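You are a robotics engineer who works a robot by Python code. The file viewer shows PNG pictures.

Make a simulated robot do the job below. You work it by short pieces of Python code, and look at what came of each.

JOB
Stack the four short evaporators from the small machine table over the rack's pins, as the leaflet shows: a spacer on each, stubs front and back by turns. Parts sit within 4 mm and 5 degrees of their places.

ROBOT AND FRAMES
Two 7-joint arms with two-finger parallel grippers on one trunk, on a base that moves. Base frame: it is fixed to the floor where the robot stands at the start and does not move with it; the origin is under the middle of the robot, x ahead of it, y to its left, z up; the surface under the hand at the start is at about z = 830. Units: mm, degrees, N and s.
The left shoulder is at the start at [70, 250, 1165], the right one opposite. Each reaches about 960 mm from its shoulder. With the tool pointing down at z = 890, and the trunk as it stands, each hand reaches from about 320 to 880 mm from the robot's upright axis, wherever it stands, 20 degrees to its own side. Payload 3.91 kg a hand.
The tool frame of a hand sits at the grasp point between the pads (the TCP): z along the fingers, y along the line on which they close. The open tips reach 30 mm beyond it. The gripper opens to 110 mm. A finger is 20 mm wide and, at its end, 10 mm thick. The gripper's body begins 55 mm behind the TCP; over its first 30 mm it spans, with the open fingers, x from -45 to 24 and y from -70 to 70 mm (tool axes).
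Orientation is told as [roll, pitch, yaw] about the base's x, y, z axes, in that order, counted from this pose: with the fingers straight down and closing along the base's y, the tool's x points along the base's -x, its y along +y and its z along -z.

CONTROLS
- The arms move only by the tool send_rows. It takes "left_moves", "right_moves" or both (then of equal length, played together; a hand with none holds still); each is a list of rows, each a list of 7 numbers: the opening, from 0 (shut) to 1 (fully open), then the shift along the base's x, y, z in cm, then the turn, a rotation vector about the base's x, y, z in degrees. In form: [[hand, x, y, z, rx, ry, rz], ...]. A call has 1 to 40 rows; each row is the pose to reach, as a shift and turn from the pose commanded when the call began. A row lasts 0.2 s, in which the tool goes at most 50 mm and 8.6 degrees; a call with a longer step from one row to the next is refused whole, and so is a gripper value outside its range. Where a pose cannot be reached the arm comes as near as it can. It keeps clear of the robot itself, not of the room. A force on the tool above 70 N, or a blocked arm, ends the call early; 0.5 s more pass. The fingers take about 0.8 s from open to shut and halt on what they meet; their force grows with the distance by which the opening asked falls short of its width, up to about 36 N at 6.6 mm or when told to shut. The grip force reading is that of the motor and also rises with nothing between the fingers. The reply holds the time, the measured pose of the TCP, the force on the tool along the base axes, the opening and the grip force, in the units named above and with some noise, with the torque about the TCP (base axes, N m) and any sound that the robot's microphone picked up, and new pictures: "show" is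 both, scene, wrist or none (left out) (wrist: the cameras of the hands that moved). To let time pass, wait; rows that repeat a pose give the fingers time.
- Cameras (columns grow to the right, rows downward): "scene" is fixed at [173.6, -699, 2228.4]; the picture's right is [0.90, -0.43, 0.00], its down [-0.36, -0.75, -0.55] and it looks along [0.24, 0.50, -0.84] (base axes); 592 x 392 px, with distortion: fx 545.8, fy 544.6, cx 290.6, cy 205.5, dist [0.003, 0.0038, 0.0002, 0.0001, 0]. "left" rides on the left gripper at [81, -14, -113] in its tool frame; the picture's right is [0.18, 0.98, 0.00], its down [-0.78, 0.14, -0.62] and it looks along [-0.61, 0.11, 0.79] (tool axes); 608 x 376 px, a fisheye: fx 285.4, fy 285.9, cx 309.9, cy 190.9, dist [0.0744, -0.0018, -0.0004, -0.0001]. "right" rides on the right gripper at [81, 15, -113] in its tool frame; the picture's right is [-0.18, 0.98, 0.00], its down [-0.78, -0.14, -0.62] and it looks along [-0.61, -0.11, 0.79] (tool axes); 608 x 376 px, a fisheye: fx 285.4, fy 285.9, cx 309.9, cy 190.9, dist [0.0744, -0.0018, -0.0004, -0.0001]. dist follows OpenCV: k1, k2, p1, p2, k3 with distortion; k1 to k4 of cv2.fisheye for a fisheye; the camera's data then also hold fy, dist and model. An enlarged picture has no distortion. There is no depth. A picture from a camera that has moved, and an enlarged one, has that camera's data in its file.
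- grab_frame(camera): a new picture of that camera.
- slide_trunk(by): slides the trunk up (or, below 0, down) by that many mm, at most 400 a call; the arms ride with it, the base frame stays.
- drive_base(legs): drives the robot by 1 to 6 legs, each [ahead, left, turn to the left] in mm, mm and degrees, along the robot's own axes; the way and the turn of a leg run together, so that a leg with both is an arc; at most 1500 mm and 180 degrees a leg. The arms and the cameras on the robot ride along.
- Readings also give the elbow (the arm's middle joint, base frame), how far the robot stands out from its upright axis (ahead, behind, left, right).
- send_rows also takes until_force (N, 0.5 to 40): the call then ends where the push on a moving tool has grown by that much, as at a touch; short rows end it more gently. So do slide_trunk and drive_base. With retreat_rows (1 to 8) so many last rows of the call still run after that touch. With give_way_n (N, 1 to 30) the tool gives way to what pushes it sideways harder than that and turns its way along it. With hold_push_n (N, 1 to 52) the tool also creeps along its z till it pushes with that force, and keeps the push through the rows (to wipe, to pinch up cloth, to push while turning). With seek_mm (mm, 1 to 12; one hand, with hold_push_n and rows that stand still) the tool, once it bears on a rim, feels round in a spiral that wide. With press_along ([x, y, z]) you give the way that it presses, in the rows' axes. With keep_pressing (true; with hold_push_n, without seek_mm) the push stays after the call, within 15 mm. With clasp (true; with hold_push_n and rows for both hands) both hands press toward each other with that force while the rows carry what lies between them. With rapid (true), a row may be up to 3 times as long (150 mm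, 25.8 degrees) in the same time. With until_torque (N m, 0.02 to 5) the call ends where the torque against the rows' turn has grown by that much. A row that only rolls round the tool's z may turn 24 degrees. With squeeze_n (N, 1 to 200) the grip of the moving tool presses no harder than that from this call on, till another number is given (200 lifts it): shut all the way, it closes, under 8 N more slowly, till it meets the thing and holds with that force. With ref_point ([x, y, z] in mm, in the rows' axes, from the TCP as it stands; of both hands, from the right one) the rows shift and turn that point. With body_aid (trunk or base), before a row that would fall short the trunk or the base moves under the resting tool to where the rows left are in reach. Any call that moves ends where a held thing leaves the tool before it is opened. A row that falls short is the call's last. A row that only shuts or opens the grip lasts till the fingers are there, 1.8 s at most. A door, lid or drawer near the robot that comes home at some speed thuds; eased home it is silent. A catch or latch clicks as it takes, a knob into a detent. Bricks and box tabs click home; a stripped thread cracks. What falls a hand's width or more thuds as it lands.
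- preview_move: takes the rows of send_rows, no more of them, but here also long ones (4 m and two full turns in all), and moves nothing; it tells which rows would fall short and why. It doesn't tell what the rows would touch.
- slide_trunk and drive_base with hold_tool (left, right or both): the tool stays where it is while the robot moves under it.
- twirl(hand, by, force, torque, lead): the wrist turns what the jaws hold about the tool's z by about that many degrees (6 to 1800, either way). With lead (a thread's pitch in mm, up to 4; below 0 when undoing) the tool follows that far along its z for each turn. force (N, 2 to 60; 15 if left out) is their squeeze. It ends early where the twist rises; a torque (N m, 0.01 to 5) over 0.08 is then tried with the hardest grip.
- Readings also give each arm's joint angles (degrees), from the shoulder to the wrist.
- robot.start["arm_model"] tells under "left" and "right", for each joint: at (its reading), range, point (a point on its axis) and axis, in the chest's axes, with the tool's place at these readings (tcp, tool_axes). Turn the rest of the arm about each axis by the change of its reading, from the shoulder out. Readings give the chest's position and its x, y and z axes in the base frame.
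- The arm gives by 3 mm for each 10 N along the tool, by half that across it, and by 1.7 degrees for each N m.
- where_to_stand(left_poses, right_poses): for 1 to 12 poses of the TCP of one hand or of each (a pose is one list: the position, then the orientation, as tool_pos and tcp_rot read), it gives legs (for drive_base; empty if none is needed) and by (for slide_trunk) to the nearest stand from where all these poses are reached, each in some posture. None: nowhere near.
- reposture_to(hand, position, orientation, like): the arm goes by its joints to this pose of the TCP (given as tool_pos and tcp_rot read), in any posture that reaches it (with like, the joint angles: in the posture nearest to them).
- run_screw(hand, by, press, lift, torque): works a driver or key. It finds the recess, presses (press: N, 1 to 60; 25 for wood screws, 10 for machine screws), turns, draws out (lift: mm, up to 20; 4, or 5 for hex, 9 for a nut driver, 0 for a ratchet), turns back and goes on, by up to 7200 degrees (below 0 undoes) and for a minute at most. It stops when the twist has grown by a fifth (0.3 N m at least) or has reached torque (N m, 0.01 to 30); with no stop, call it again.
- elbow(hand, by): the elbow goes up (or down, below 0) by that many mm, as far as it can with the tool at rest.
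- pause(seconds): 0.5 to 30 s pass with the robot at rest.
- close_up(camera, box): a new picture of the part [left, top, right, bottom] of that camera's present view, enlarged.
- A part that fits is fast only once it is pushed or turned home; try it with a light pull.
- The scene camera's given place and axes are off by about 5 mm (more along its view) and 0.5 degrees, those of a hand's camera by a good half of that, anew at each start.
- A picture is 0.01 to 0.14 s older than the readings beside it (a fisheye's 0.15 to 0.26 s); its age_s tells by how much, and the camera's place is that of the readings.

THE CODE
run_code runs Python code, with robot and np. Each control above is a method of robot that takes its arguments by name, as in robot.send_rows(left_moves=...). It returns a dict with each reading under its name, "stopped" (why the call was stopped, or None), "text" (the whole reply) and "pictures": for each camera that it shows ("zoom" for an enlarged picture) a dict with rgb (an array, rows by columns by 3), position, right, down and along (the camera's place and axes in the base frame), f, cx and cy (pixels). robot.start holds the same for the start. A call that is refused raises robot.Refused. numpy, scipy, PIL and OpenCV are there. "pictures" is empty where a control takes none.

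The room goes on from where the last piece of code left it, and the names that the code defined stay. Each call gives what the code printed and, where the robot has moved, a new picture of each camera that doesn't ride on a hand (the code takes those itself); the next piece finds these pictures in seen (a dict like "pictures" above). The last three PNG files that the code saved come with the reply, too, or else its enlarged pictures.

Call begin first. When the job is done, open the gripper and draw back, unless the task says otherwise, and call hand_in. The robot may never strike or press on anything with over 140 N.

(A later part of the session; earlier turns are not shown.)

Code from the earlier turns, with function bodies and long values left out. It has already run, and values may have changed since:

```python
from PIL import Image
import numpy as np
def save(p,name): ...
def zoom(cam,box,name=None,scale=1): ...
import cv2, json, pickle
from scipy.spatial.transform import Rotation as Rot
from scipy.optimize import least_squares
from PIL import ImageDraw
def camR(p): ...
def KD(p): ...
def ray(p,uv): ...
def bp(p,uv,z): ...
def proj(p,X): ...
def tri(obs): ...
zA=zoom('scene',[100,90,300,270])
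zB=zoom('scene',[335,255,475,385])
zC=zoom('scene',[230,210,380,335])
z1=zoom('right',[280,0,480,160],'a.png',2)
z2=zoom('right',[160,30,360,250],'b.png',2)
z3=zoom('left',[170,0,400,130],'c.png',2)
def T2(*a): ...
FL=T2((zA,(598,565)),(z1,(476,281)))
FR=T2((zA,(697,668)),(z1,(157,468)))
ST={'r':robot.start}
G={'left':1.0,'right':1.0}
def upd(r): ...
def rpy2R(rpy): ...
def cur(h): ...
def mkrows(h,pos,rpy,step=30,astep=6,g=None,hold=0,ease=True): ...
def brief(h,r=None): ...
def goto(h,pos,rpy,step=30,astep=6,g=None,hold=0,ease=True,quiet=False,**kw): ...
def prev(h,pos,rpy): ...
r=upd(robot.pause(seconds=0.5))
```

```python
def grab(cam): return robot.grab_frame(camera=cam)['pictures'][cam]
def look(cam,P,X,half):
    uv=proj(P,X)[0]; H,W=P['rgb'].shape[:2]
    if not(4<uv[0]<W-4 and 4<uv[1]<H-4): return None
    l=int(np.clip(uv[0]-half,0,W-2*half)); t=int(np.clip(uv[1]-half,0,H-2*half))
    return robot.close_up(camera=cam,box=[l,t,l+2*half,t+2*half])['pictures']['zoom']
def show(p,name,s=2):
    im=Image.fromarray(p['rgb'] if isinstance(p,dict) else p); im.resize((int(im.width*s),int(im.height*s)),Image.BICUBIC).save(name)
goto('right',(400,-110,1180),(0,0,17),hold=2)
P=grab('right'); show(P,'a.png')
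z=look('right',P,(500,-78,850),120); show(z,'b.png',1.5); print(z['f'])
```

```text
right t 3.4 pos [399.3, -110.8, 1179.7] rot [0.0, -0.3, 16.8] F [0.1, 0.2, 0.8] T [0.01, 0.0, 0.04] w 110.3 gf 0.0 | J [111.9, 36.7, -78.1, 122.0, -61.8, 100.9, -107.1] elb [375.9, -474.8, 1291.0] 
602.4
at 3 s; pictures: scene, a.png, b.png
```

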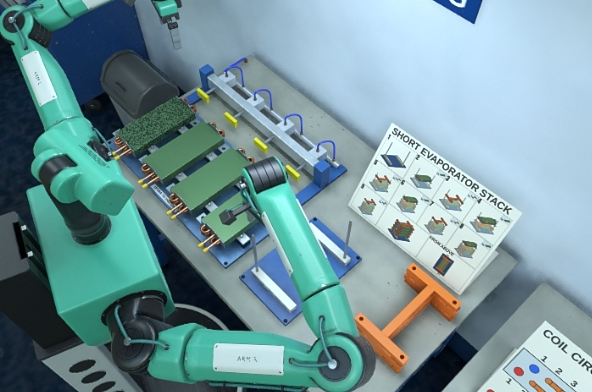

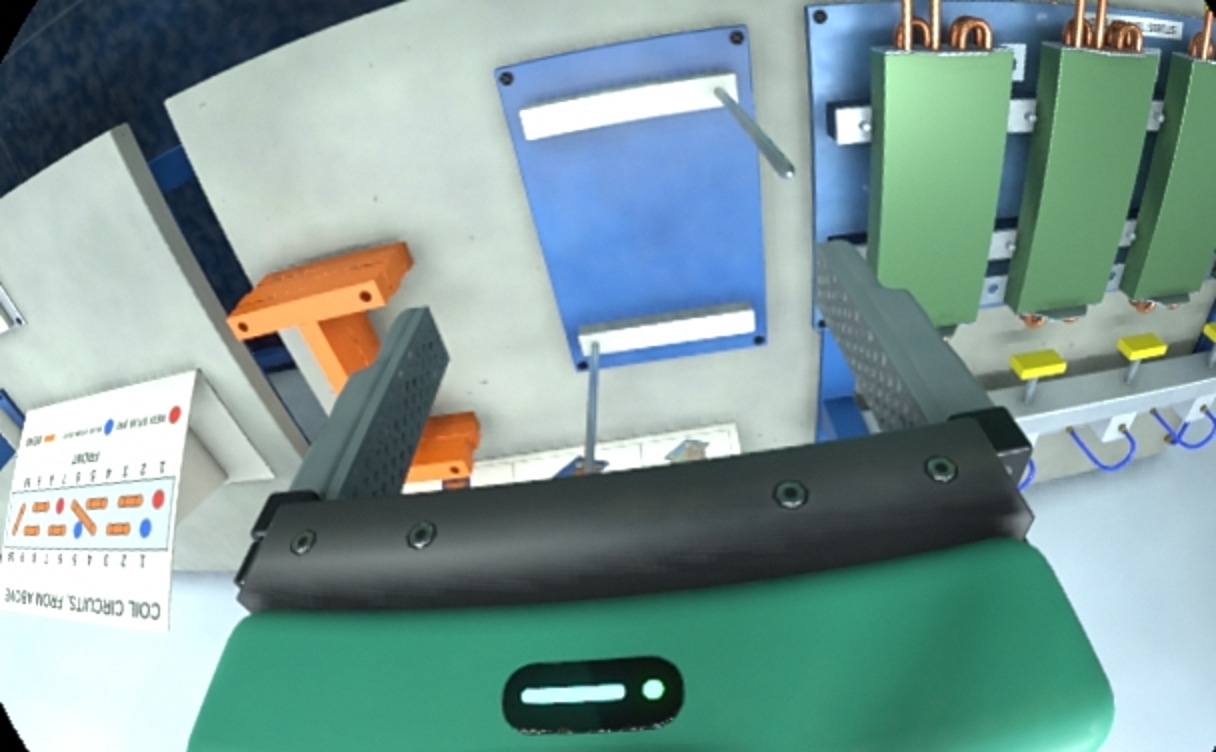

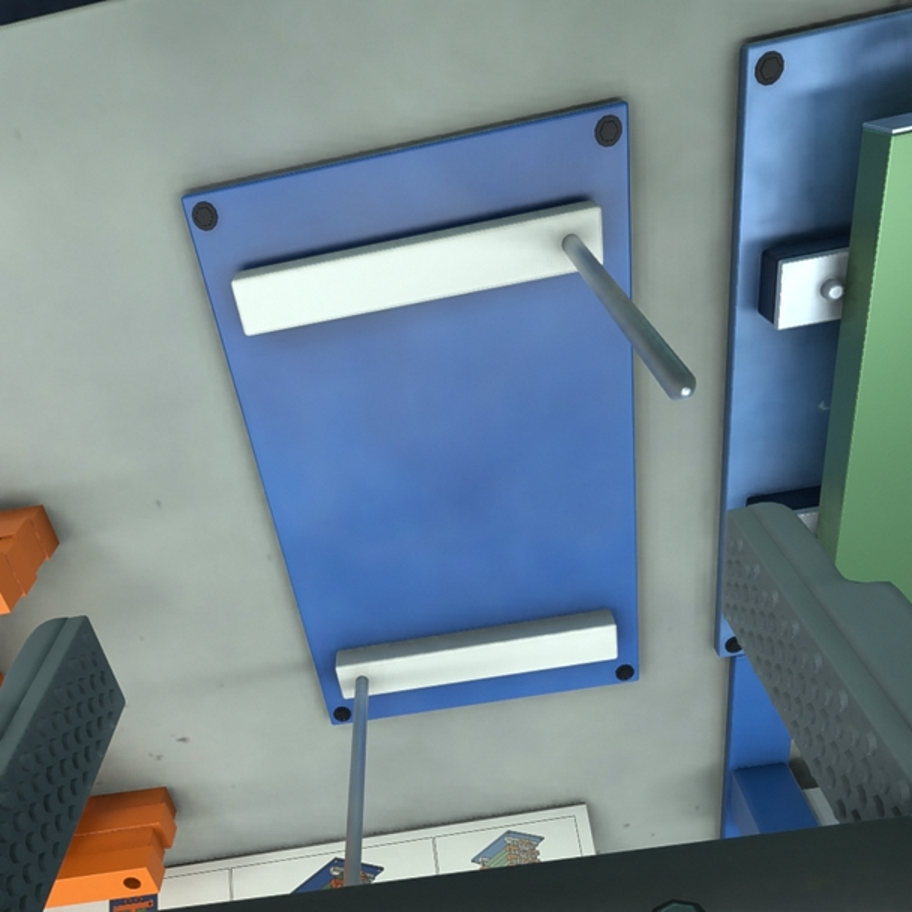

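```python
from scipy import ndimage as ndi
CAL={'left':np.zeros(6),'right':np.zeros(6),'scene':np.zeros(6)}
def cor(p,cam,c=None):
    c=CAL[cam] if c is None else c
    R=camR(p); U,_,V=np.linalg.svd(R); R=U@V
    q=dict(p); q['position']=np.array(p['position'],float)+R.T@c[:3]
    R2=Rot.from_rotvec(c[3:],degrees=True).as_matrix()@R
    q['right'],q['down'],q['along']=R2
    return q
def ortho(p,X,half,res,ang=0,half2=None):
    half2=half2 or half
    a=np.arange(-half,half+1e-6,res); b=np.arange(-half2,half2+1e-6,res)
    c,s=np.cos(np.radians(ang)),np.sin(np.radians(ang))
    # rows: -u (u forward up), cols: -v (v left on the left)
    U,V=np.meshgrid(-a,-b,indexing='ij')
    W=np.stack([X[0]+c*U-s*V,X[1]+s*U+c*V,np.full(U.shape,X[2])],-1)
    uv=proj(p,W.reshape(-1,3)).reshape(U.shape+(2,)).astype(np.float32)
    return cv2.remap(p['rgb'],uv[...,0],uv[...,1],cv2.INTER_CUBIC),W
def fitcirc(pts,w=None):
    c=pts.mean(0); r=np.linalg.norm(pts-c,axis=1).mean()
    s=least_squares(lambda q:np.linalg.norm(pts-q[:2],axis=1)-q[2],[*c,r],loss='cauchy',f_scale=1.0)
    return s.x,np.abs(s.fun)
def findhole(p,X,rad,search=7,res=0.1):
    half=rad*1.6+search
    im,W=ortho(p,X,half,res); g=im.astype(np.float32).max(2); g=np.log(g+15)
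    n=int(rad*1.45/res); yy,xx=np.mgrid[-n:n+1,-n:n+1]; rr=np.hypot(xx,yy)*res
    k=((rr>rad)&(rr<rad*1.4)).astype(np.float32); k/=k.sum(); k2=((rr<rad)&(rr>rad*.4)).astype(np.float32); k-=k2/k2.sum()
    m=cv2.matchTemplate(g,k.astype(np.float32),cv2.TM_CCORR); j=np.unravel_index(m.argmax(),m.shape); c=np.array(j,float)+n
    gs=ndi.gaussian_filter(im.astype(np.float32).max(2),1.5)
    for it,(lo,hi) in enumerate([(.65,1.35),(.85,1.15)]):
        r0=rad/res if it==0 else q[2]
        rs=np.arange(r0*lo,r0*hi,0.25); th=np.linspace(0,2*np.pi,72,endpoint=False)
        pr=ndi.map_coordinates(gs,[c[0]+np.outer(np.sin(th),rs),c[1]+np.outer(np.cos(th),rs)],order=3,mode='nearest')
        d=np.gradient(pr,axis=1); re=rs[d.argmax(1)]
        pts=np.c_[c[0]+np.sin(th)*re,c[1]+np.cos(th)*re]
        q,e=fitcirc(pts); c=q[:2]
    Xc=np.array([ndi.map_coordinates(W[...,i],c[:,None],order=1)[0] for i in range(3)])
    vis=im.copy(); cv2.circle(vis,(int(round(c[1]*8)),int(round(c[0]*8))),int(q[2]*8),(255,0,0),1,cv2.LINE_AA,3)
    return dict(X=Xc,uv=proj(p,Xc)[0],r=q[2]*res,inl=(e*res<0.3).mean(),vis=vis,con=m.max())
def montage(items,name,size=200,cols=6):
    rows=(len(items)+cols-1)//cols; M=Image.new('RGB',(size*min(cols,len(items)),size*rows))
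    for i,(lab,im) in enumerate(items):
        t=Image.fromarray(im).resize((size,size),Image.LANCZOS); d=ImageDraw.Draw(t); d.rectangle([0,0,7*len(lab),12],fill=(0,0,0)); d.text((1,0),lab,fill=(255,255,0)); M.paste(t,((i%cols)*size,(i//cols)*size))
    M.save(name)
F={}
for n,uv in dict(RB1=(205,215),RB2=(342,714),RB3=(608,130),RB4=(625,672),MB1=(769,67)).items(): F[n]=[bp(z,np.array(uv)/1.5,831),6.0]
F['SA']=[np.array([560.3,-303.8,899]),5.5];F['SB']=[np.array([761,-240,899.]),5.5];F['SC']=[np.array([601.5,-432,899]),5.5];F['SD']=[np.array([802,-368,899.]),5.5]
OBS=[]; VIEW={'n':0}
def survey(cam,names,search=7,keep=True,half=50):
    P=grab(cam); Pc=cor(P,cam); VIEW['n']+=1; items=[]; out={}
    for n in names:
        X,rad=F[n]
        if (np.array(X)-Pc['position'])@Pc['along']<10: continue
        zz=look(cam,Pc,X,half)
        if zz is None: continue
        h=findhole(cor(zz,cam),X,rad,search)
        ok=h['inl']>0.6 and abs(h['r']/rad-1)<0.2 and h['con']>0.25
        items.append((f"{VIEW['n']} {n} {'ok' if ok else 'NO'} r{h['r']:.1f} i{h['inl']:.2f}",h['vis']))
        if ok:
            out[n]=h
            if keep: OBS.append(dict(cam=cam,view=VIEW['n'],name=n,p={k:v for k,v in zz.items() if k!='rgb'},uv=h['uv']))
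    return items,out
it,o=survey('right',list(F)); it2,o2=survey('scene',list(F),search=9)
montage(it+it2,'a.png')
for n in o: print(n,o[n]['X'],o2[n]['X'] if n in o2 else '')
```

```text
RB1 [ 393.38 -200.55  831.  ] [ 396.42 -199.84  831.  ]
RB2 [ 662.8  -118.26  831.  ] [ 666.03 -117.08  831.  ]
RB3 [341.43 -29.8  831.  ] [344.11 -29.87 831.  ]
RB4 [610.59  51.64 831.  ] [613.83  52.96 831.  ]
MB1 [312.93  30.28 831.  ] [315.7   30.29 831.  ]
SA [ 560.92 -305.07  899.  ] [ 563.13 -302.79  899.  ]
SB [ 760.88 -240.82  899.  ] [ 763.54 -238.7   899.  ]
SC [ 602.61 -435.76  899.  ] [ 604.8  -432.47  899.  ]
at 3 s; pictures: a.png
```

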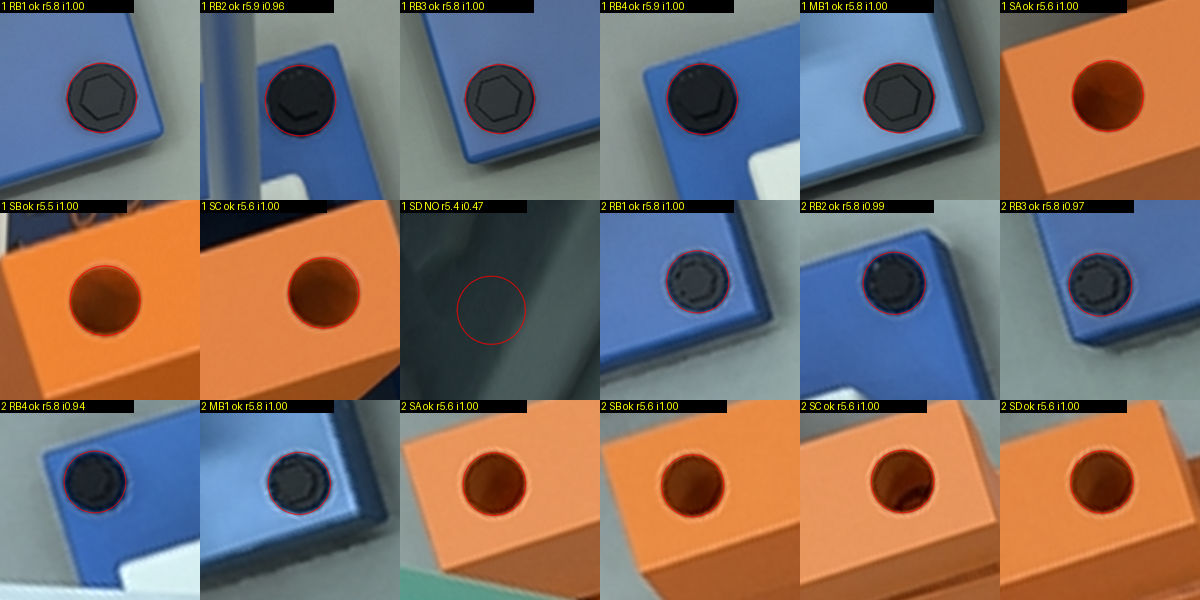

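```python
for n,uv in dict(E1F=(523,298),E1B=(368,1021),E2B=(724,858),E3B=(1144,678)).items(): F[n]=[bp(z1,np.array(uv)/2,855),6.5]
F['E2F']=[F['E1F'][0]+(F['E2B'][0]-F['E1B'][0]),6.5]
print({k:v[0] for k,v in F.items()})
PIN={'F':np.array([384,-40,1048.]),'B':np.array([624,-108,1048.])}
PP=[]
def pinshots(cam,keep=True):
    P=grab(cam);Pc=cor(P,cam);out=[]
    for n,X in PIN.items():
        zz=look(cam,Pc,X-[0,0,15],50)
        if zz is not None: out.append(dict(cam=cam,view=VIEW['n'],name=n,p=zz))
    if keep: PP.extend(out)
    return out
pinshots('right');pinshots('scene')
items=[]
for pos,rpy in [((330,-20,1200),(0,0,17)),((340,160,1130),(0,0,17)),((470,-260,1170),(0,0,17)),((450,90,1170),(0,0,-50)),((560,60,1190),(0,0,-105))]:
    goto('right',pos,rpy,hold=2); upd(robot.pause(seconds=0.5))
    it,o=survey('right',list(F)); items+=it; pinshots('right')
montage(items,'a.png',150,10)
montage([(f"{q['view']} {q['cam']} {q['name']}",q['p']['rgb']) for q in PP],'b.png',250,5)
```

```text
{'RB1': array([ 393.03, -200.25,  831.  ]), 'RB2': array([ 662.92, -118.17,  831.  ]), 'RB3': array([341.27, -29.81, 831.  ]), 'RB4': array([610.46,  52.01, 831.  ]), 'MB1': array([312.61,  30.15, 831.  ]), 'SA': array([ 560.3, -303.8,  899. ]), 'SB': array([ 761., -240.,  899.]), 'SC': array([ 601.5, -432. ,  899. ]), 'SD': array([ 802., -368.,  899.]), 'E1F': array([304.5 , 185.99, 855.  ]), 'E1B': array([548.44, 115.54, 855.  ]), 'E2B': array([501.85, 260.18, 855.  ]), 'E3B': array([459.58, 406.42, 855.  ]), 'E2F': array([257.9 , 330.62, 855.  ])}
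right t 5.4 pos [330.9, -20.1, 1200.3] rot [0.0, 0.2, 17.4] F [0.3, -0.3, -0.4] T [0.02, -0.05, -0.01] w 110.3 gf 0.1 | J [117.0, 21.9, -75.9, 121.6, -55.8, 95.9, -92.6] elb [404.7, -381.9, 1342.2] 
right t 8.2 pos [339.7, 160.3, 1131.2] rot [0.2, 0.1, 16.8] F [0.3, 0.6, -0.2] T [0.01, 0.0, -0.03] w 110.3 gf 0.1 | J [113.5, -4.1, -84.6, 103.1, -66.5, 87.8, -88.8] elb [431.5, -200.8, 1326.0] 
right t 12.7 pos [469.8, -259.7, 1170.2] rot [-0.4, 0.0, 16.9] F [1.2, 0.4, -0.3] T [0.01, -0.02, 0.02] w 110.3 gf 0.0 | J [110.8, 55.9, -83.0, 116.1, -68.5, 106.2, -133.0] elb [293.9, -568.7, 1250.7] 
right t 16.4 pos [450.1, 88.8, 1168.9] rot [0.2, 0.0, -49.9] F [0.1, -0.4, -0.2] T [0.02, 0.04, 0.0] w 110.3 gf 0.2 | J [118.6, 7.7, -91.3, 97.1, -61.9, 88.9, -41.3] elb [422.7, -283.6, 1353.5] 
right t 19.8 pos [560.5, 61.2, 1191.6] rot [-0.3, -0.2, -105.1] F [0.5, -0.8, 0.1] T [-0.01, 0.03, 0.03] w 110.3 gf 0.0 | J [121.6, 7.4, -100.7, 79.9, -58.0, 90.1, -5.5] elb [410.0, -278.9, 1372.9]
at 20 s; pictures: scene, a.png, b.png
```

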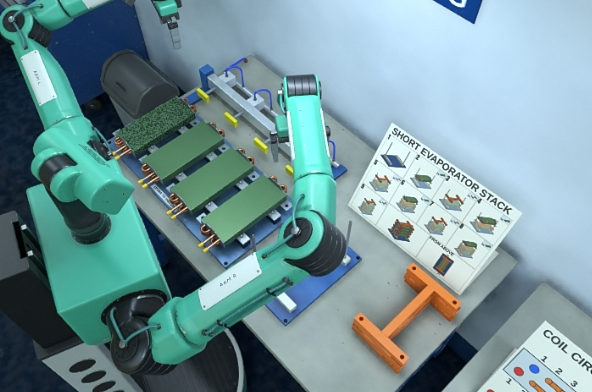

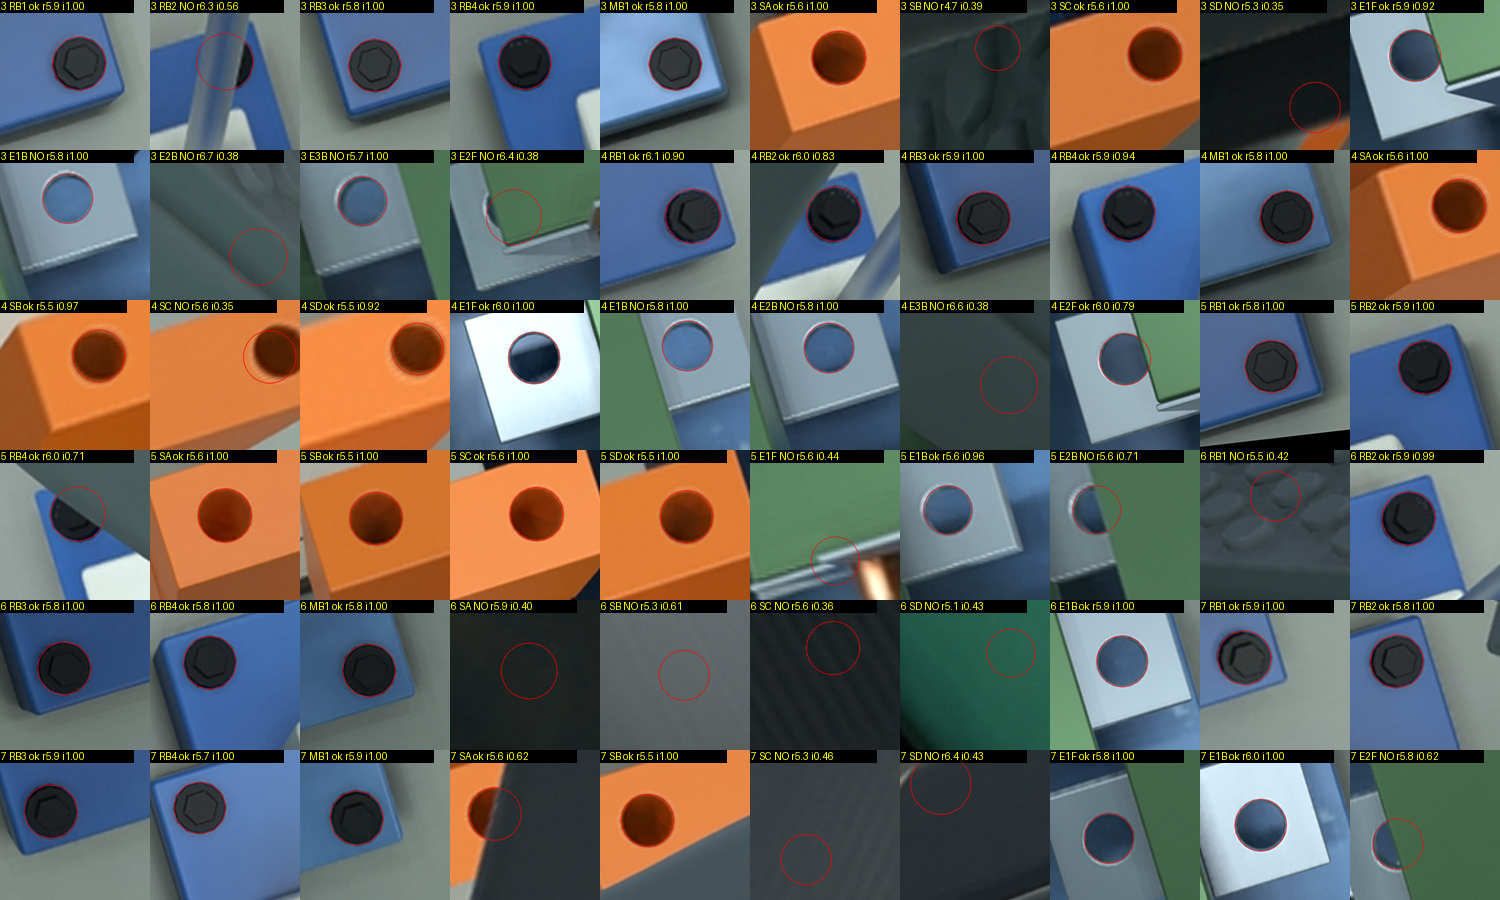

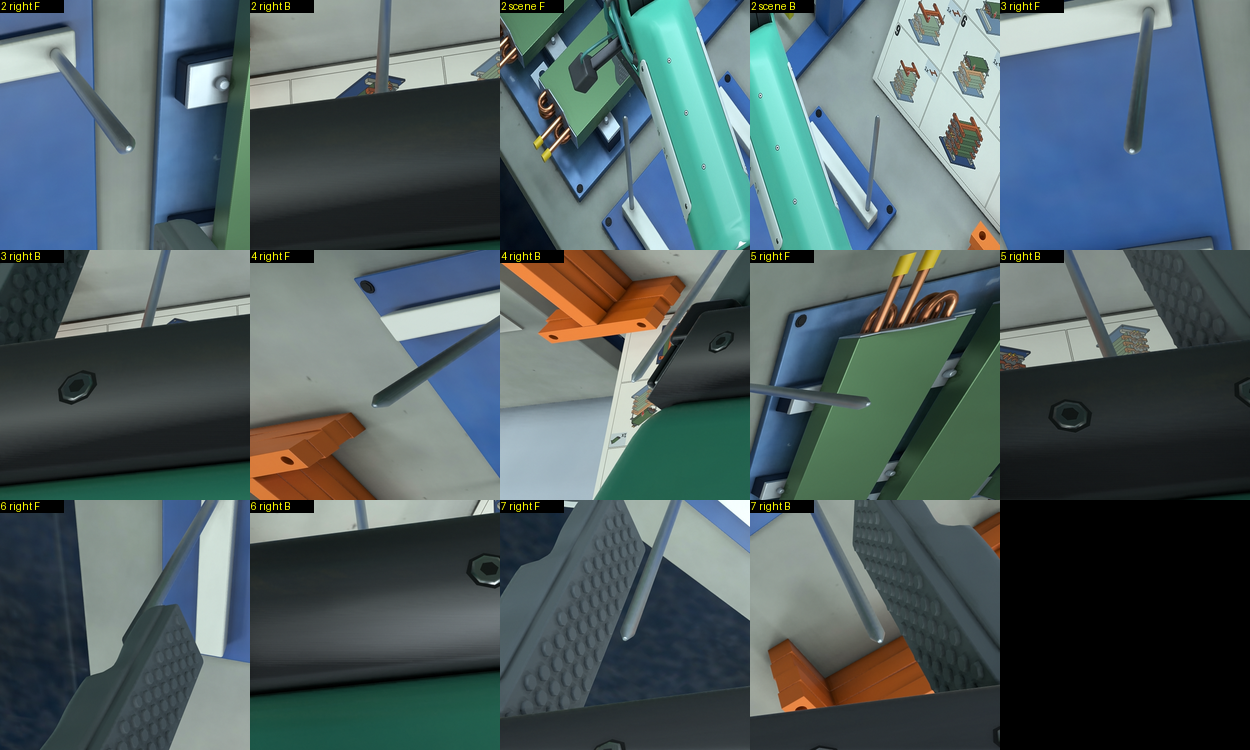

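```python
def findhole(p,X,rad,search=7,res=0.1,ch=0):
    half=rad*1.6+search
    im,W=ortho(p,X,half,res); g0=im[...,ch].astype(np.float32); g=np.log(g0+15)
    n=int(rad*1.45/res); yy,xx=np.mgrid[-n:n+1,-n:n+1]; rr=np.hypot(xx,yy)*res
    k=((rr>rad)&(rr<rad*1.4)).astype(np.float32); k/=k.sum(); k2=((rr<rad)&(rr>rad*.4)).astype(np.float32); k-=k2/k2.sum()
    m=cv2.matchTemplate(g,k.astype(np.float32),cv2.TM_CCORR); j=np.unravel_index(m.argmax(),m.shape); c=np.array(j,float)+n
    gs=ndi.gaussian_filter(g0,1.5)
    for it,(lo,hi) in enumerate([(.65,1.35),(.85,1.15)]):
        r0=rad/res if it==0 else np.clip(q[2],.7*rad/res,1.3*rad/res)
        rs=np.arange(r0*lo,r0*hi,0.25); th=np.linspace(0,2*np.pi,72,endpoint=False)
        pr=ndi.map_coordinates(gs,[c[0]+np.outer(np.sin(th),rs),c[1]+np.outer(np.cos(th),rs)],order=3,mode='nearest')
        d=np.gradient(pr,axis=1); re=rs[d.argmax(1)]
        pts=np.c_[c[0]+np.sin(th)*re,c[1]+np.cos(th)*re]
        q,e=fitcirc(pts); c=np.clip(q[:2],0,len(g)-1)
    Xc=np.array([ndi.map_coordinates(W[...,i],c[:,None],order=1)[0] for i in range(3)])
    vis=im.copy(); cv2.circle(vis,(int(round(c[1]*8)),int(round(c[0]*8))),int(min(abs(q[2]),500)*8),(255,0,0),1,cv2.LINE_AA,3)
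    return dict(X=Xc,uv=proj(p,Xc)[0],r=q[2]*res,inl=(e*res<0.3).mean(),vis=vis,con=m.max())
def survey(cam,names,search=7,keep=True,half=50,minl=0.85):
    P=grab(cam); Pc=cor(P,cam); VIEW['n']+=1; items=[]; out={}
    for n in names:
        X,rad=F[n]
        if (np.array(X)-Pc['position'])@Pc['along']<10: continue
        zz=look(cam,Pc,X,half)
        if zz is None: continue
        h=findhole(cor(zz,cam),X,rad,search,ch=2 if n[:2] in('RB','MB') else 0)
        ok=h['inl']>minl and abs(h['r']/rad-1)<0.15 and h['con']>0.15
        if ok or h['inl']>0.6: items.append((f"{VIEW['n']} {n} {'ok' if ok else 'NO'} r{h['r']:.1f} i{h['inl']:.2f}",h['vis']))
        if ok:
            out[n]=h
            if keep: OBS.append(dict(cam=cam,view=VIEW['n'],name=n,p={k:v for k,v in zz.items() if k!='rgb'},uv=h['uv']))
    return items,out
OBS=[o for o in OBS if (o['view'],o['name']) not in [(4,'E2F'),(5,'RB4'),(7,'SA'),(4,'RB2')]]
for n in F:
    if n[0]=='E': F[n][1]=6.0
items=[]
for pos,rpy in [((590,120,1130),(0,0,-163)),((610,-60,1190),(0,0,-163)),((640,-230,1190),(0,0,-163)),((600,-170,1200),(0,0,-75)),((570,-130,1170),(0,0,17))]:
    goto('right',pos,rpy,hold=2); upd(robot.pause(seconds=0.5))
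    it,o=survey('right',list(F)); items+=it; pinshots('right')
montage(items,'a.png',150,10)
def bundle(cams=('right','scene'),verbose=True):
    obs=[o for o in OBS if o['cam'] in cams]
    names=[n for n in F if sum(o['name']==n for o in obs)>=2]; obs=[o for o in obs if o['name'] in names]
    def res(x):
        C={c:x[6*i:6*i+6] for i,c in enumerate(cams)}; Xs=x[6*len(cams):].reshape(-1,3); out=[]
        for o in obs:
            p=cor(o['p'],o['cam'],C[o['cam']]); X=Xs[names.index(o['name'])]
            dep=(X-p['position'])@p['along']
            out+=list((proj(p,X)[0]-o['uv'])*dep/p['f'])
        for c in cams: out+=list(C[c]/np.array([4,4,4,.5,.5,.5])*0.3)
        return np.array(out)
    x0=np.r_[np.concatenate([CAL[c] for c in cams]),np.concatenate([F[n][0] for n in names])]
    s=least_squares(res,x0,loss='soft_l1',f_scale=0.6)
    for i,c in enumerate(cams): CAL[c]=s.x[6*i:6*i+6]; print(c,CAL[c])
    for n,X in zip(names,s.x[6*len(cams):].reshape(-1,3)):
        F[n][0]=X
        if verbose: print(n,X,sum(o['name']==n for o in obs))
    e=s.fun[:2*len(obs)].reshape(-1,2)
    for v in sorted(set(o['view'] for o in obs)):
        m=np.array([o['view']==v for o in obs]); 
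        if verbose: print('view',v,[o['cam'] for o in obs if o['view']==v][0],m.sum(),'mean',e[m].mean(0),'rms',np.sqrt((e[m]**2).mean()).round(2))
    print('rms',np.sqrt((e**2).mean()))
bundle()
```

```text
right t 23.2 pos [590.3, 120.4, 1128.9] rot [0.4, -0.1, -163.0] F [-0.4, -0.3, 0.0] T [-0.04, -0.01, 0.02] w 110.3 gf 0.0 | J [121.9, -3.6, -112.6, 70.3, -51.7, 81.0, 47.3] elb [413.9, -208.6, 1366.6] 
right t 26.0 pos [609.3, -61.3, 1188.8] rot [-0.2, -0.3, -162.8] F [1.3, -0.4, -0.2] T [0.02, 0.01, -0.01] w 110.3 gf 0.1 | J [127.4, 18.2, -113.7, 82.0, -53.5, 86.4, 37.9] elb [380.0, -359.7, 1393.3] 
right t 29.0 pos [640.5, -229.6, 1191.1] rot [-0.1, 0.2, -163.3] F [0.6, -0.3, 0.1] T [0.04, -0.04, -0.01] w 110.3 gf 0.1 | J [128.5, 34.0, -118.1, 82.2, -58.9, 90.1, 23.8] elb [342.4, -458.0, 1369.4] 
right t 33.3 pos [600.5, -170.3, 1199.8] rot [0.1, -0.1, -75.0] F [-0.1, -0.3, 0.8] T [-0.02, 0.0, 0.02] w 110.3 gf 0.2 | J [122.8, 33.6, -104.0, 89.0, -63.4, 95.3, -51.7] elb [361.7, -453.5, 1344.6] 
right t 37.9 pos [570.2, -130.2, 1169.2] rot [-0.1, 0.4, 17.1] F [0.4, -0.5, 0.0] T [0.03, -0.02, -0.03] w 110.3 gf 0.1 | J [113.5, 33.0, -92.8, 95.8, -69.2, 98.0, -133.4] elb [388.5, -454.0, 1303.1] 
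right [-1.99 -0.53  0.83  0.34 -0.44 -0.04]
scene [ 3.44  1.62  2.58 -0.13  0.11 -0.09]
RB1 [ 397.24 -198.37  832.7 ] 9
RB2 [ 666.43 -115.58  831.97] 10
RB3 [345.3  -28.28 832.64] 7
RB4 [614.29  54.29 832.69] 10
MB1 [316.67  30.66 834.67] 8
SA [ 563.09 -301.77  901.83] 10
SB [ 762.75 -237.84  901.19] 8
SC [ 604.53 -431.06  901.84] 8
SD [ 803.91 -367.25  901.73] 5
E1F [309.33 184.15 866.01] 4
E1B [549.45 115.69 865.89] 6
E2B [503.5  257.13 865.39] 3
view 1 right 8 mean [-0.14  1.33] rms 1.02
view 2 scene 9 mean [0. 0.] rms 0.08
view 3 right 7 mean [-0.46 -0.78] rms 0.68
view 4 right 8 mean [ 0.38 -0.13] rms 0.4
view 5 right 7 mean [ 0.15 -0.22] rms 0.25
view 6 right 5 mean [-0.84 -0.54] rms 0.74
view 7 right 8 mean [-0.02  0.67] rms 0.58
view 8 right 9 mean [ 0.66 -0.37] rms 0.64
view 9 right 8 mean [-1.96 -0.27] rms 1.43
view 10 right 5 mean [-0.05  0.44] rms 0.33
view 11 right 6 mean [0.24 0.56] rms 0.46
view 12 right 8 mean [ 0.61 -0.04] rms 0.53
rms 0.6985964111715899
at 38 s; pictures: scene, a.png
```

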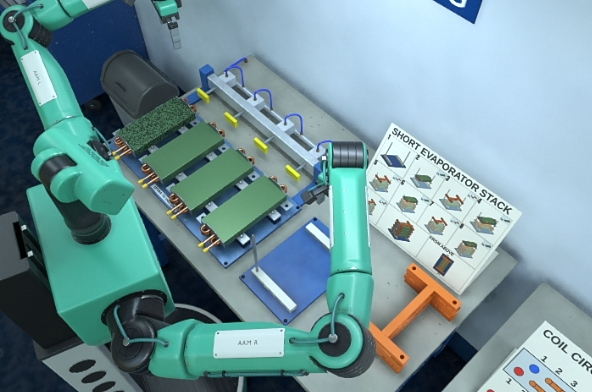

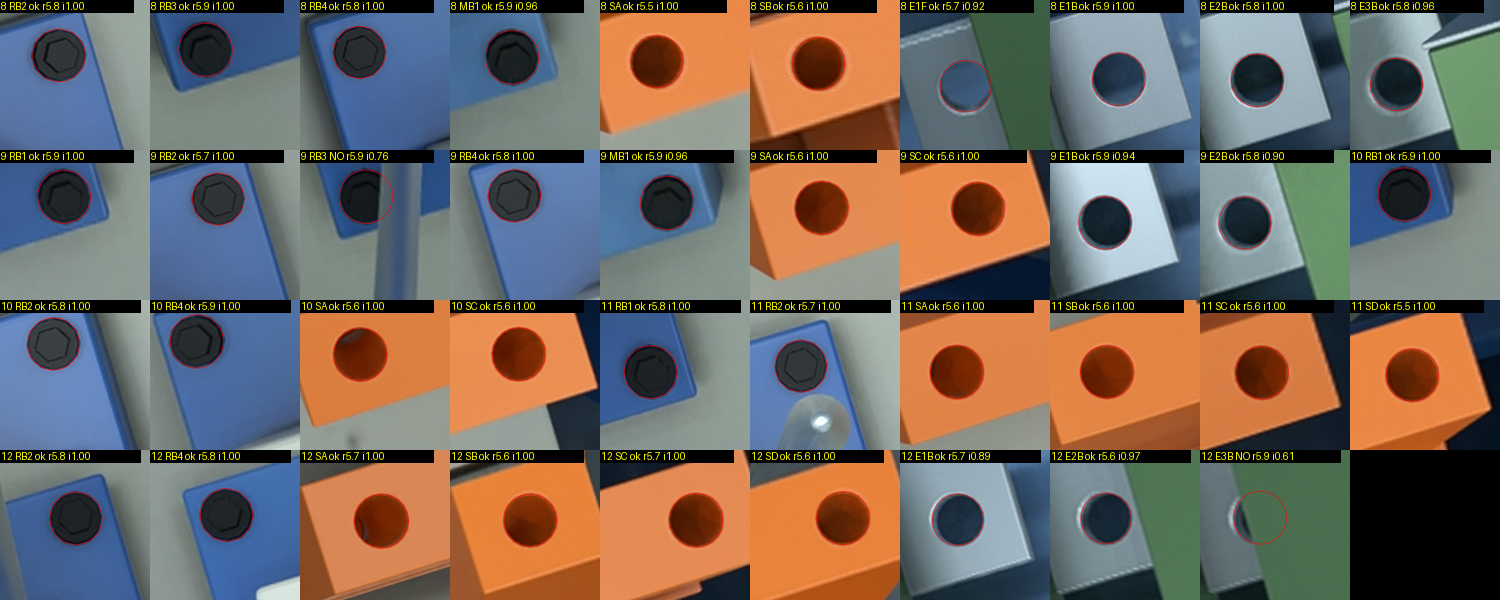

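```python
for i in range(6):
    r=upd(robot.pause(seconds=0.5)); it,o=survey('right',['SA','RB4'],keep=False); P=grab('right')
    print(r['right_tool_pos'],r['right_tcp_rot'],P['position'],np.round(P['along'],4).tolist(),[ (o[n]['X']-F[n][0])[:2] for n in o],r['chest position'],r['robot x, y, heading'])
```

```text
[570.2, -130.3, 1169.2] [-0.1, 0.4, 17.1] [ 489.1 -141.2 1282.7] [0.6075, 0.0701, -0.7913] [array([ 0.14, -0.39]), array([ 0.09, -1.03])] [2.9, 0.2, 1165.8] [-1.3, -1.9, -0.1]
[570.2, -130.3, 1169.3] [-0.1, 0.4, 17.1] [ 489.1 -141.2 1282.7] [0.6076, 0.0701, -0.7913] [array([ 0.16, -0.38]), array([ 0.1 , -1.02])] [2.9, 0.2, 1165.8] [-1.3, -1.9, -0.1]
[570.2, -130.3, 1169.2] [-0.1, 0.4, 17.1] [ 489.1 -141.2 1282.7] [0.6075, 0.0701, -0.7913] [array([ 0.15, -0.38]), array([ 0.09, -1.02])] [2.9, 0.2, 1165.8] [-1.3, -1.9, -0.1]
[570.2, -130.3, 1169.2] [-0.1, 0.4, 17.1] [ 489.1 -141.2 1282.7] [0.6075, 0.07, -0.7913] [array([ 0.16, -0.4 ]), array([ 0.1 , -1.04])] [2.9, 0.2, 1165.8] [-1.3, -1.9, -0.1]
[570.2, -130.3, 1169.2] [-0.1, 0.4, 17.1] [ 489.1 -141.2 1282.7] [0.6075, 0.07, -0.7913] [array([ 0.15, -0.4 ]), array([ 0.09, -1.03])] [2.9, 0.2, 1165.8] [-1.3, -1.9, -0.1]
[570.2, -130.3, 1169.2] [-0.1, 0.4, 17.1] [ 489.1 -141.2 1282.7] [0.6075, 0.0701, -0.7913] [array([ 0.15, -0.39]), array([ 0.09, -1.02])] [2.9, 0.2, 1165.8] [-1.3, -1.9, -0.1]
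at 41 s; pictures: scene, 250_zoom.png, 254_zoom.png, 255_zoom.png
```

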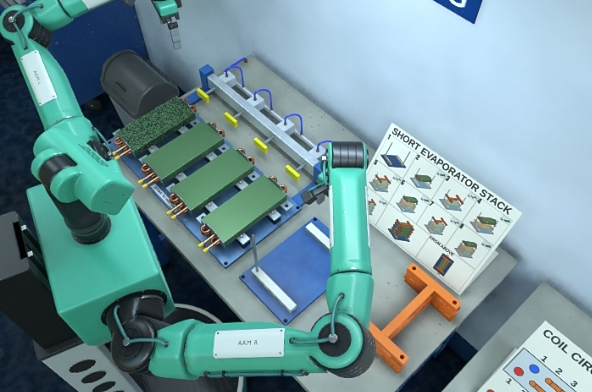

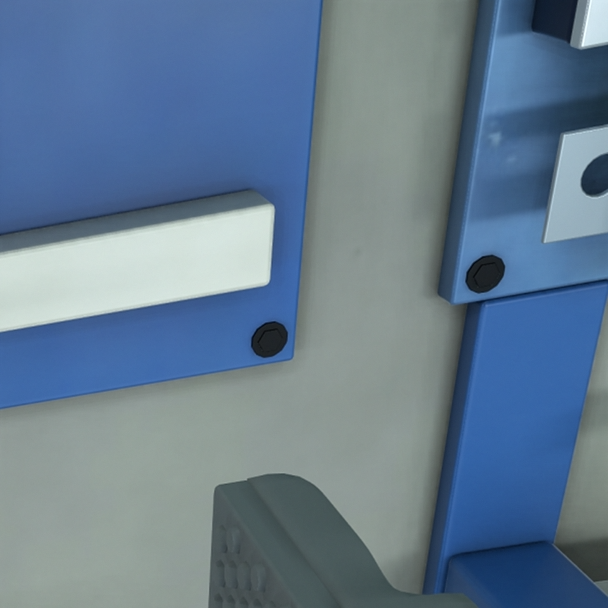

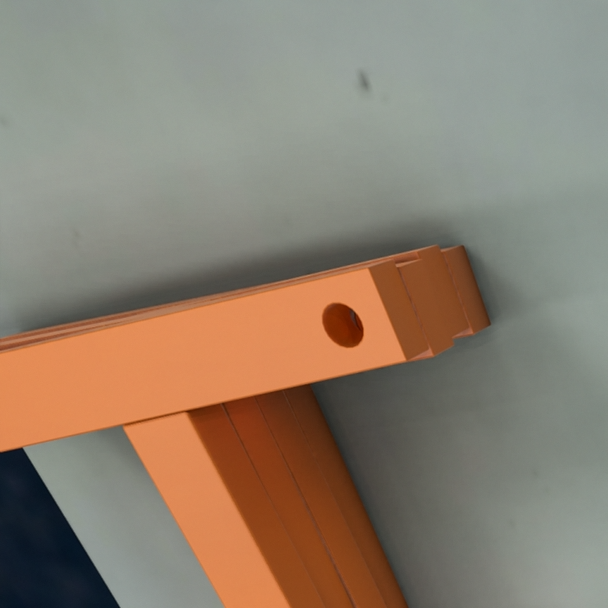

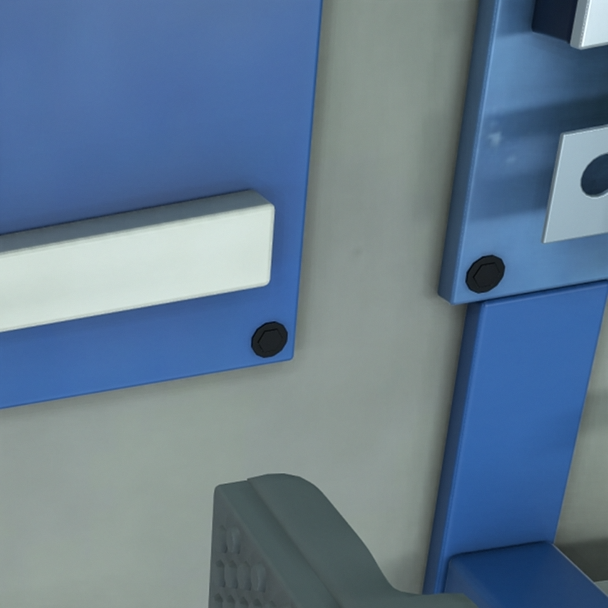

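```python
VC={}
def corv(p,cam,view=None,c=None,v=None):
    q=cor(p,cam,c)
    if v is None: v=VC.get(view)
    if v is None: return q
    # small pose error: rotation about a point near the wrist, base axes
    R=Rot.from_rotvec(v[3:],degrees=True).as_matrix(); piv=q['position']-80*q['along']+50*q['down']
    q['position']=piv+R@(q['position']-piv)+v[:3]
    for k in('right','down','along'): q[k]=R@q[k]
    return q
def bundle(cams=('right','scene'),verbose=True):
    from scipy.sparse import lil_matrix
    obs=[o for o in OBS if o['cam'] in cams]
    names=[n for n in F if sum(o['name']==n for o in obs)>=2]; obs=[o for o in obs if o['name'] in names]
    views=sorted(set(o['view'] for o in obs if o['cam']!='scene')); nc=6*len(cams); nx=3*len(names)
    def res(x):
        C={c:x[6*i:6*i+6] for i,c in enumerate(cams)}; Xs=x[nc:nc+nx].reshape(-1,3); V=dict(zip(views,x[nc+nx:].reshape(-1,6))); out=[]
        for o in obs:
            p=corv(o['p'],o['cam'],None,C[o['cam']],V.get(o['view'])); X=Xs[names.index(o['name'])]
            dep=(X-p['position'])@p['along']
            out+=list((proj(p,X)[0]-o['uv'])*dep/p['f']/0.15)
        for c in cams: out+=list(C[c]/np.array([3,3,3,.4,.4,.4]))
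        for v in views: out+=list(V[v]/np.array([.4,.4,.4,.1,.1,.1]))
        return np.array(out)
    x0=np.r_[np.concatenate([CAL[c] for c in cams]),np.concatenate([F[n][0] for n in names]),np.concatenate([VC.get(v,np.zeros(6)) for v in views])]
    Sp=np.zeros((2*len(obs)+nc+6*len(views),len(x0)))
    for k,o in enumerate(obs):
        i=cams.index(o['cam']); Sp[2*k:2*k+2,6*i:6*i+6]=1; j=nc+3*names.index(o['name']); Sp[2*k:2*k+2,j:j+3]=1
        if o['view'] in views: j=nc+nx+6*views.index(o['view']); Sp[2*k:2*k+2,j:j+6]=1
    Sp[2*len(obs):2*len(obs)+nc,:nc]=np.eye(nc); Sp[2*len(obs)+nc:,nc+nx:]=np.eye(6*len(views))
    from scipy.optimize._numdiff import approx_derivative
    s=least_squares(res,x0,jac=lambda x:approx_derivative(res,x,sparsity=Sp,method='2-point',abs_step=1e-4).toarray(),loss='soft_l1',f_scale=2.5,max_nfev=25)
    for i,c in enumerate(cams): CAL[c]=s.x[6*i:6*i+6]; print(c,CAL[c])
    for n,X in zip(names,s.x[nc:nc+nx].reshape(-1,3)):
        F[n][0]=X
        if verbose: print(n,X,sum(o['name']==n for o in obs))
    VC.update(dict(zip(views,s.x[nc+nx:].reshape(-1,6))))
    e=s.fun[:2*len(obs)].reshape(-1,2)*0.15
    if verbose:
        for v in views: print('view',v,VC[v])
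    print('rms',np.sqrt((e**2).mean()),[(o['view'],o['name'],ee) for o,ee in zip(obs,e) if np.abs(ee).max()>0.5])
bundle()
for a,b in [('RB1','RB2'),('RB3','RB4'),('RB1','RB3'),('SA','SB'),('SC','SD'),('SC','SA'),('SA','SD'),('E1F','E1B')]:
    d=F[b][0]-F[a][0]; print(a,b,np.linalg.norm(d).round(2),np.degrees(np.arctan2(d[1],d[0])).round(2))
def pinstrip(q,X,zlo=-45,zhi=12,w=12,res=0.1):
    p=corv(q['p'],q['cam'],q['view']); d=X-p['position']; t=np.array([-d[1],d[0],0]); t/=np.linalg.norm(t)
    zs=np.arange(zhi,zlo,-res); ss=np.arange(-w,w+1e-6,res)
    W=X+ss[None,:,None]*t+zs[:,None,None]*np.array([0,0,1.])
    uv=proj(p,W.reshape(-1,3)).reshape(W.shape[:2]+(2,)).astype(np.float32)
    return cv2.remap(p['rgb'],uv[...,0],uv[...,1],cv2.INTER_CUBIC),t,zs,ss
PIN={'F':np.array([387,-38,1050.]),'B':np.array([626,-107,1050.])}
def pinsheet(name,L=None):
    L=L or PP; ims=[]
    for q in L:
        im,t,zs,ss=pinstrip(q,PIN[q['name']]); im=im.copy(); im[::4,120]=(255,0,0); im[120,::4]=(255,0,0); im[::6,80]=(255,255,0); im[::6,160]=(255,255,0)
        cv2.putText(im,f"{PP.index(q) if L is PP and False else ''}{q['view']}{q['cam'][0]} {q['name']}",(2,20),0,0.7,(255,255,0),2); ims.append(im)
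    while len(ims)%12: ims.append(ims[0]*0)
    M=np.vstack([np.hstack(ims[i:i+12]) for i in range(0,len(ims),12)]); show(M,name,0.6)
pinsheet('a.png')
```

```text
right [-1.81 -0.6  -0.11  0.4  -0.39 -0.04]
scene [ 1.72  0.98 -0.88 -0.1   0.06 -0.06]
RB1 [ 396.62 -198.82  832.76] 9
RB2 [ 666.26 -116.09  832.74] 10
RB3 [344.44 -28.68 832.66] 7
RB4 [614.06  54.05 832.75] 10
MB1 [315.81  30.51 834.69] 8
SA [ 562.89 -302.39  901.82] 10
SB [ 763.01 -238.42  901.79] 8
SC [ 604.33 -431.91  901.78] 8
SD [ 804.4  -368.01  901.66] 5
E1F [308.43 184.23 865.54] 4
E1B [549.11 115.68 865.94] 6
E2B [503.16 258.63 865.69] 3
view 1 [ 0.56  0.3   0.07 -0.02 -0.02 -0.04]
view 3 [ 0.04 -0.42 -0.74 -0.01  0.11 -0.01]
view 4 [-0.22  0.11 -0.22  0.05  0.04  0.01]
view 5 [-0.19  0.05 -0.13 -0.02  0.03  0.01]
view 6 [-0.07 -0.07 -0.15 -0.    0.1  -0.06]
view 7 [ 0.08  0.12  0.44 -0.11  0.01 -0.08]
view 8 [ 0.23 -0.19  0.22 -0.05 -0.01  0.  ]
view 9 [0.01 0.61 0.25 0.1  0.02 0.03]
view 10 [-0.18 -0.24 -0.3  -0.03  0.05  0.06]
view 11 [ 0.02 -0.25  0.   -0.07 -0.03  0.02]
view 12 [-0.23  0.07  0.49  0.04  0.01  0.05]
rms 0.04975972200215514 []
RB1 RB2 282.05 17.06
RB3 RB4 282.02 17.06
RB1 RB3 177.96 107.05
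SA SB 210.09 17.73
SC SD 210.03 17.71
SC SA 135.98 107.74
SA SD 250.26 -15.2
E1F E1B 250.25 -15.9
at 41 s; pictures: a.png
```

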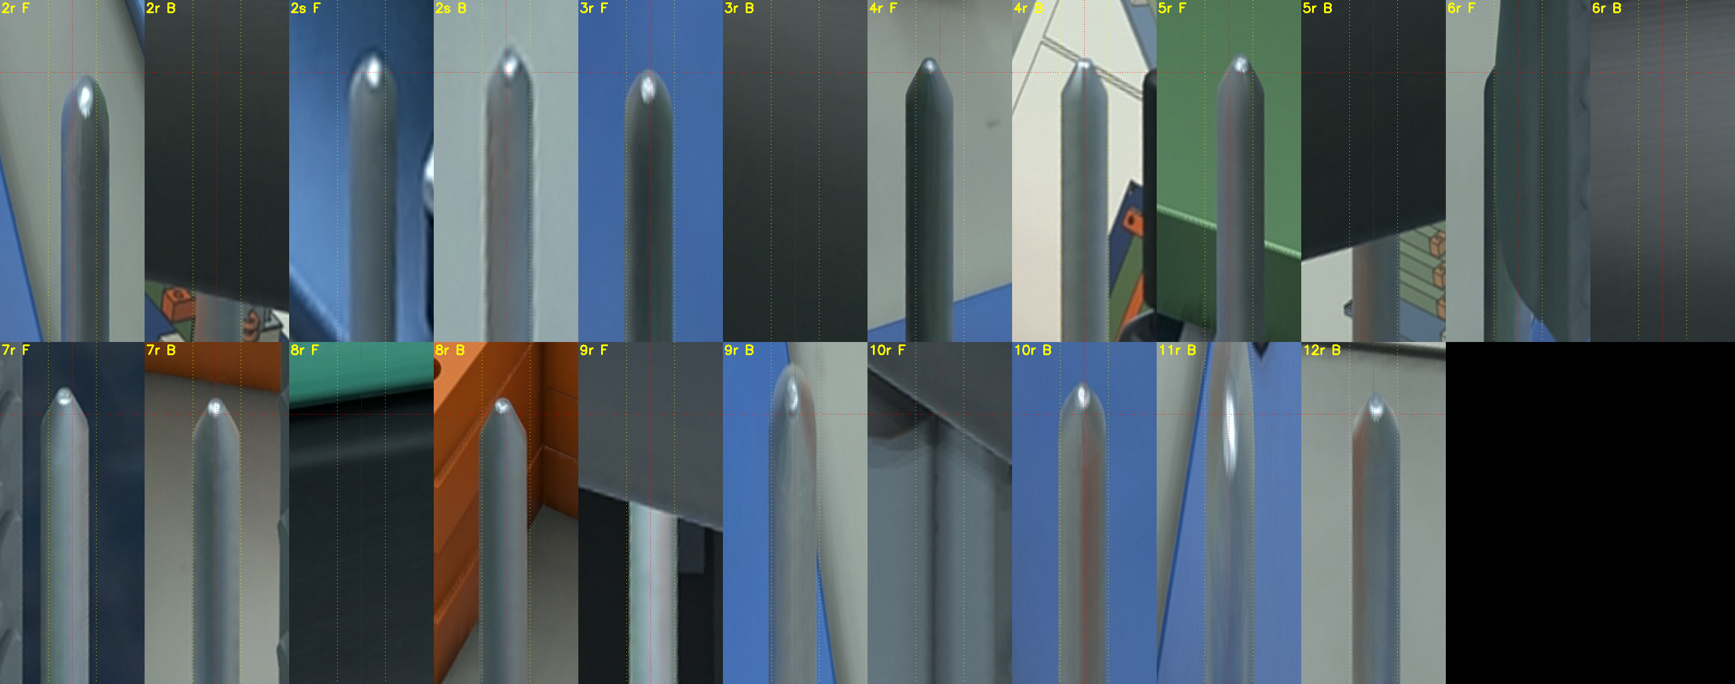

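```python
ANG=17.06
def Rz(a): return rpy2R((0,0,a))
RC=np.mean([F[f'RB{i}'][0] for i in (1,2,3,4)],0); RC[2]=0
PIN={'F':RC+Rz(ANG)@[-105,68,1052.],'B':RC+Rz(ANG)@[105,-68,1052.]}; print(RC,PIN)
for q in PP:
    if q['view']==2 and q['cam']=='right': q['view']=1
pinsheet('a.png')
cA=cor(zA,'scene'); c1=cor(z1,'right'); c2=cor(z2,'right'); cC=cor(zC,'scene'); cB=cor(zB,'scene')
E1=(F['E1F'][0]+F['E1B'][0])/2; print(E1)
def loc(X,c=E1,a=ANG): return (np.array(X)-[c[0],c[1],0])@Rz(a)
for nm,o in dict(FL=((cA,(598,565)),(c1,(476,281))),FR=((cA,(697,668)),(c1,(157,468))),peg=((cA,(773,637)),(c1,(214,633))),cap=((cA,(615,699)),(c1,(133,250))),rail=((cA,(809,651)),(c1,(180,692)))).items():
    X,e=T2(*o); print(nm,X,loc(X),e)
X,e=T2((cC,(840,298)),(c2,(653,861))); print('foot',X,e)
zz=zoom('scene',[190,170,290,270],'b.png',2.5); zE=zz
```

```text
[505.35 -72.38   0.  ] {'F': array([ 385.02,  -38.18, 1052.  ]), 'B': array([ 625.68, -106.59, 1052.  ])}
[428.77 149.95 865.74]
FL [299.08 166.83 886.07] [-119.03   54.18  886.07] [1.2 1.2]
FR [329.89  65.77 884.86] [-119.22  -51.48  884.86] [0.87 0.87]
peg [385.94  76.13 866.62] [-62.6  -58.01 866.62] [1.09 1.09]
cap [274.03  68.6  882.82] [-171.79  -32.38  882.82] [0.87 0.87]
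rail [405.15  60.73 858.34] [-48.75 -78.37 858.34] [0.57 0.57]
foot [ 625.89 -106.32  850.03] [0.79 0.79]
at 41 s; pictures: a.png, b.png
```

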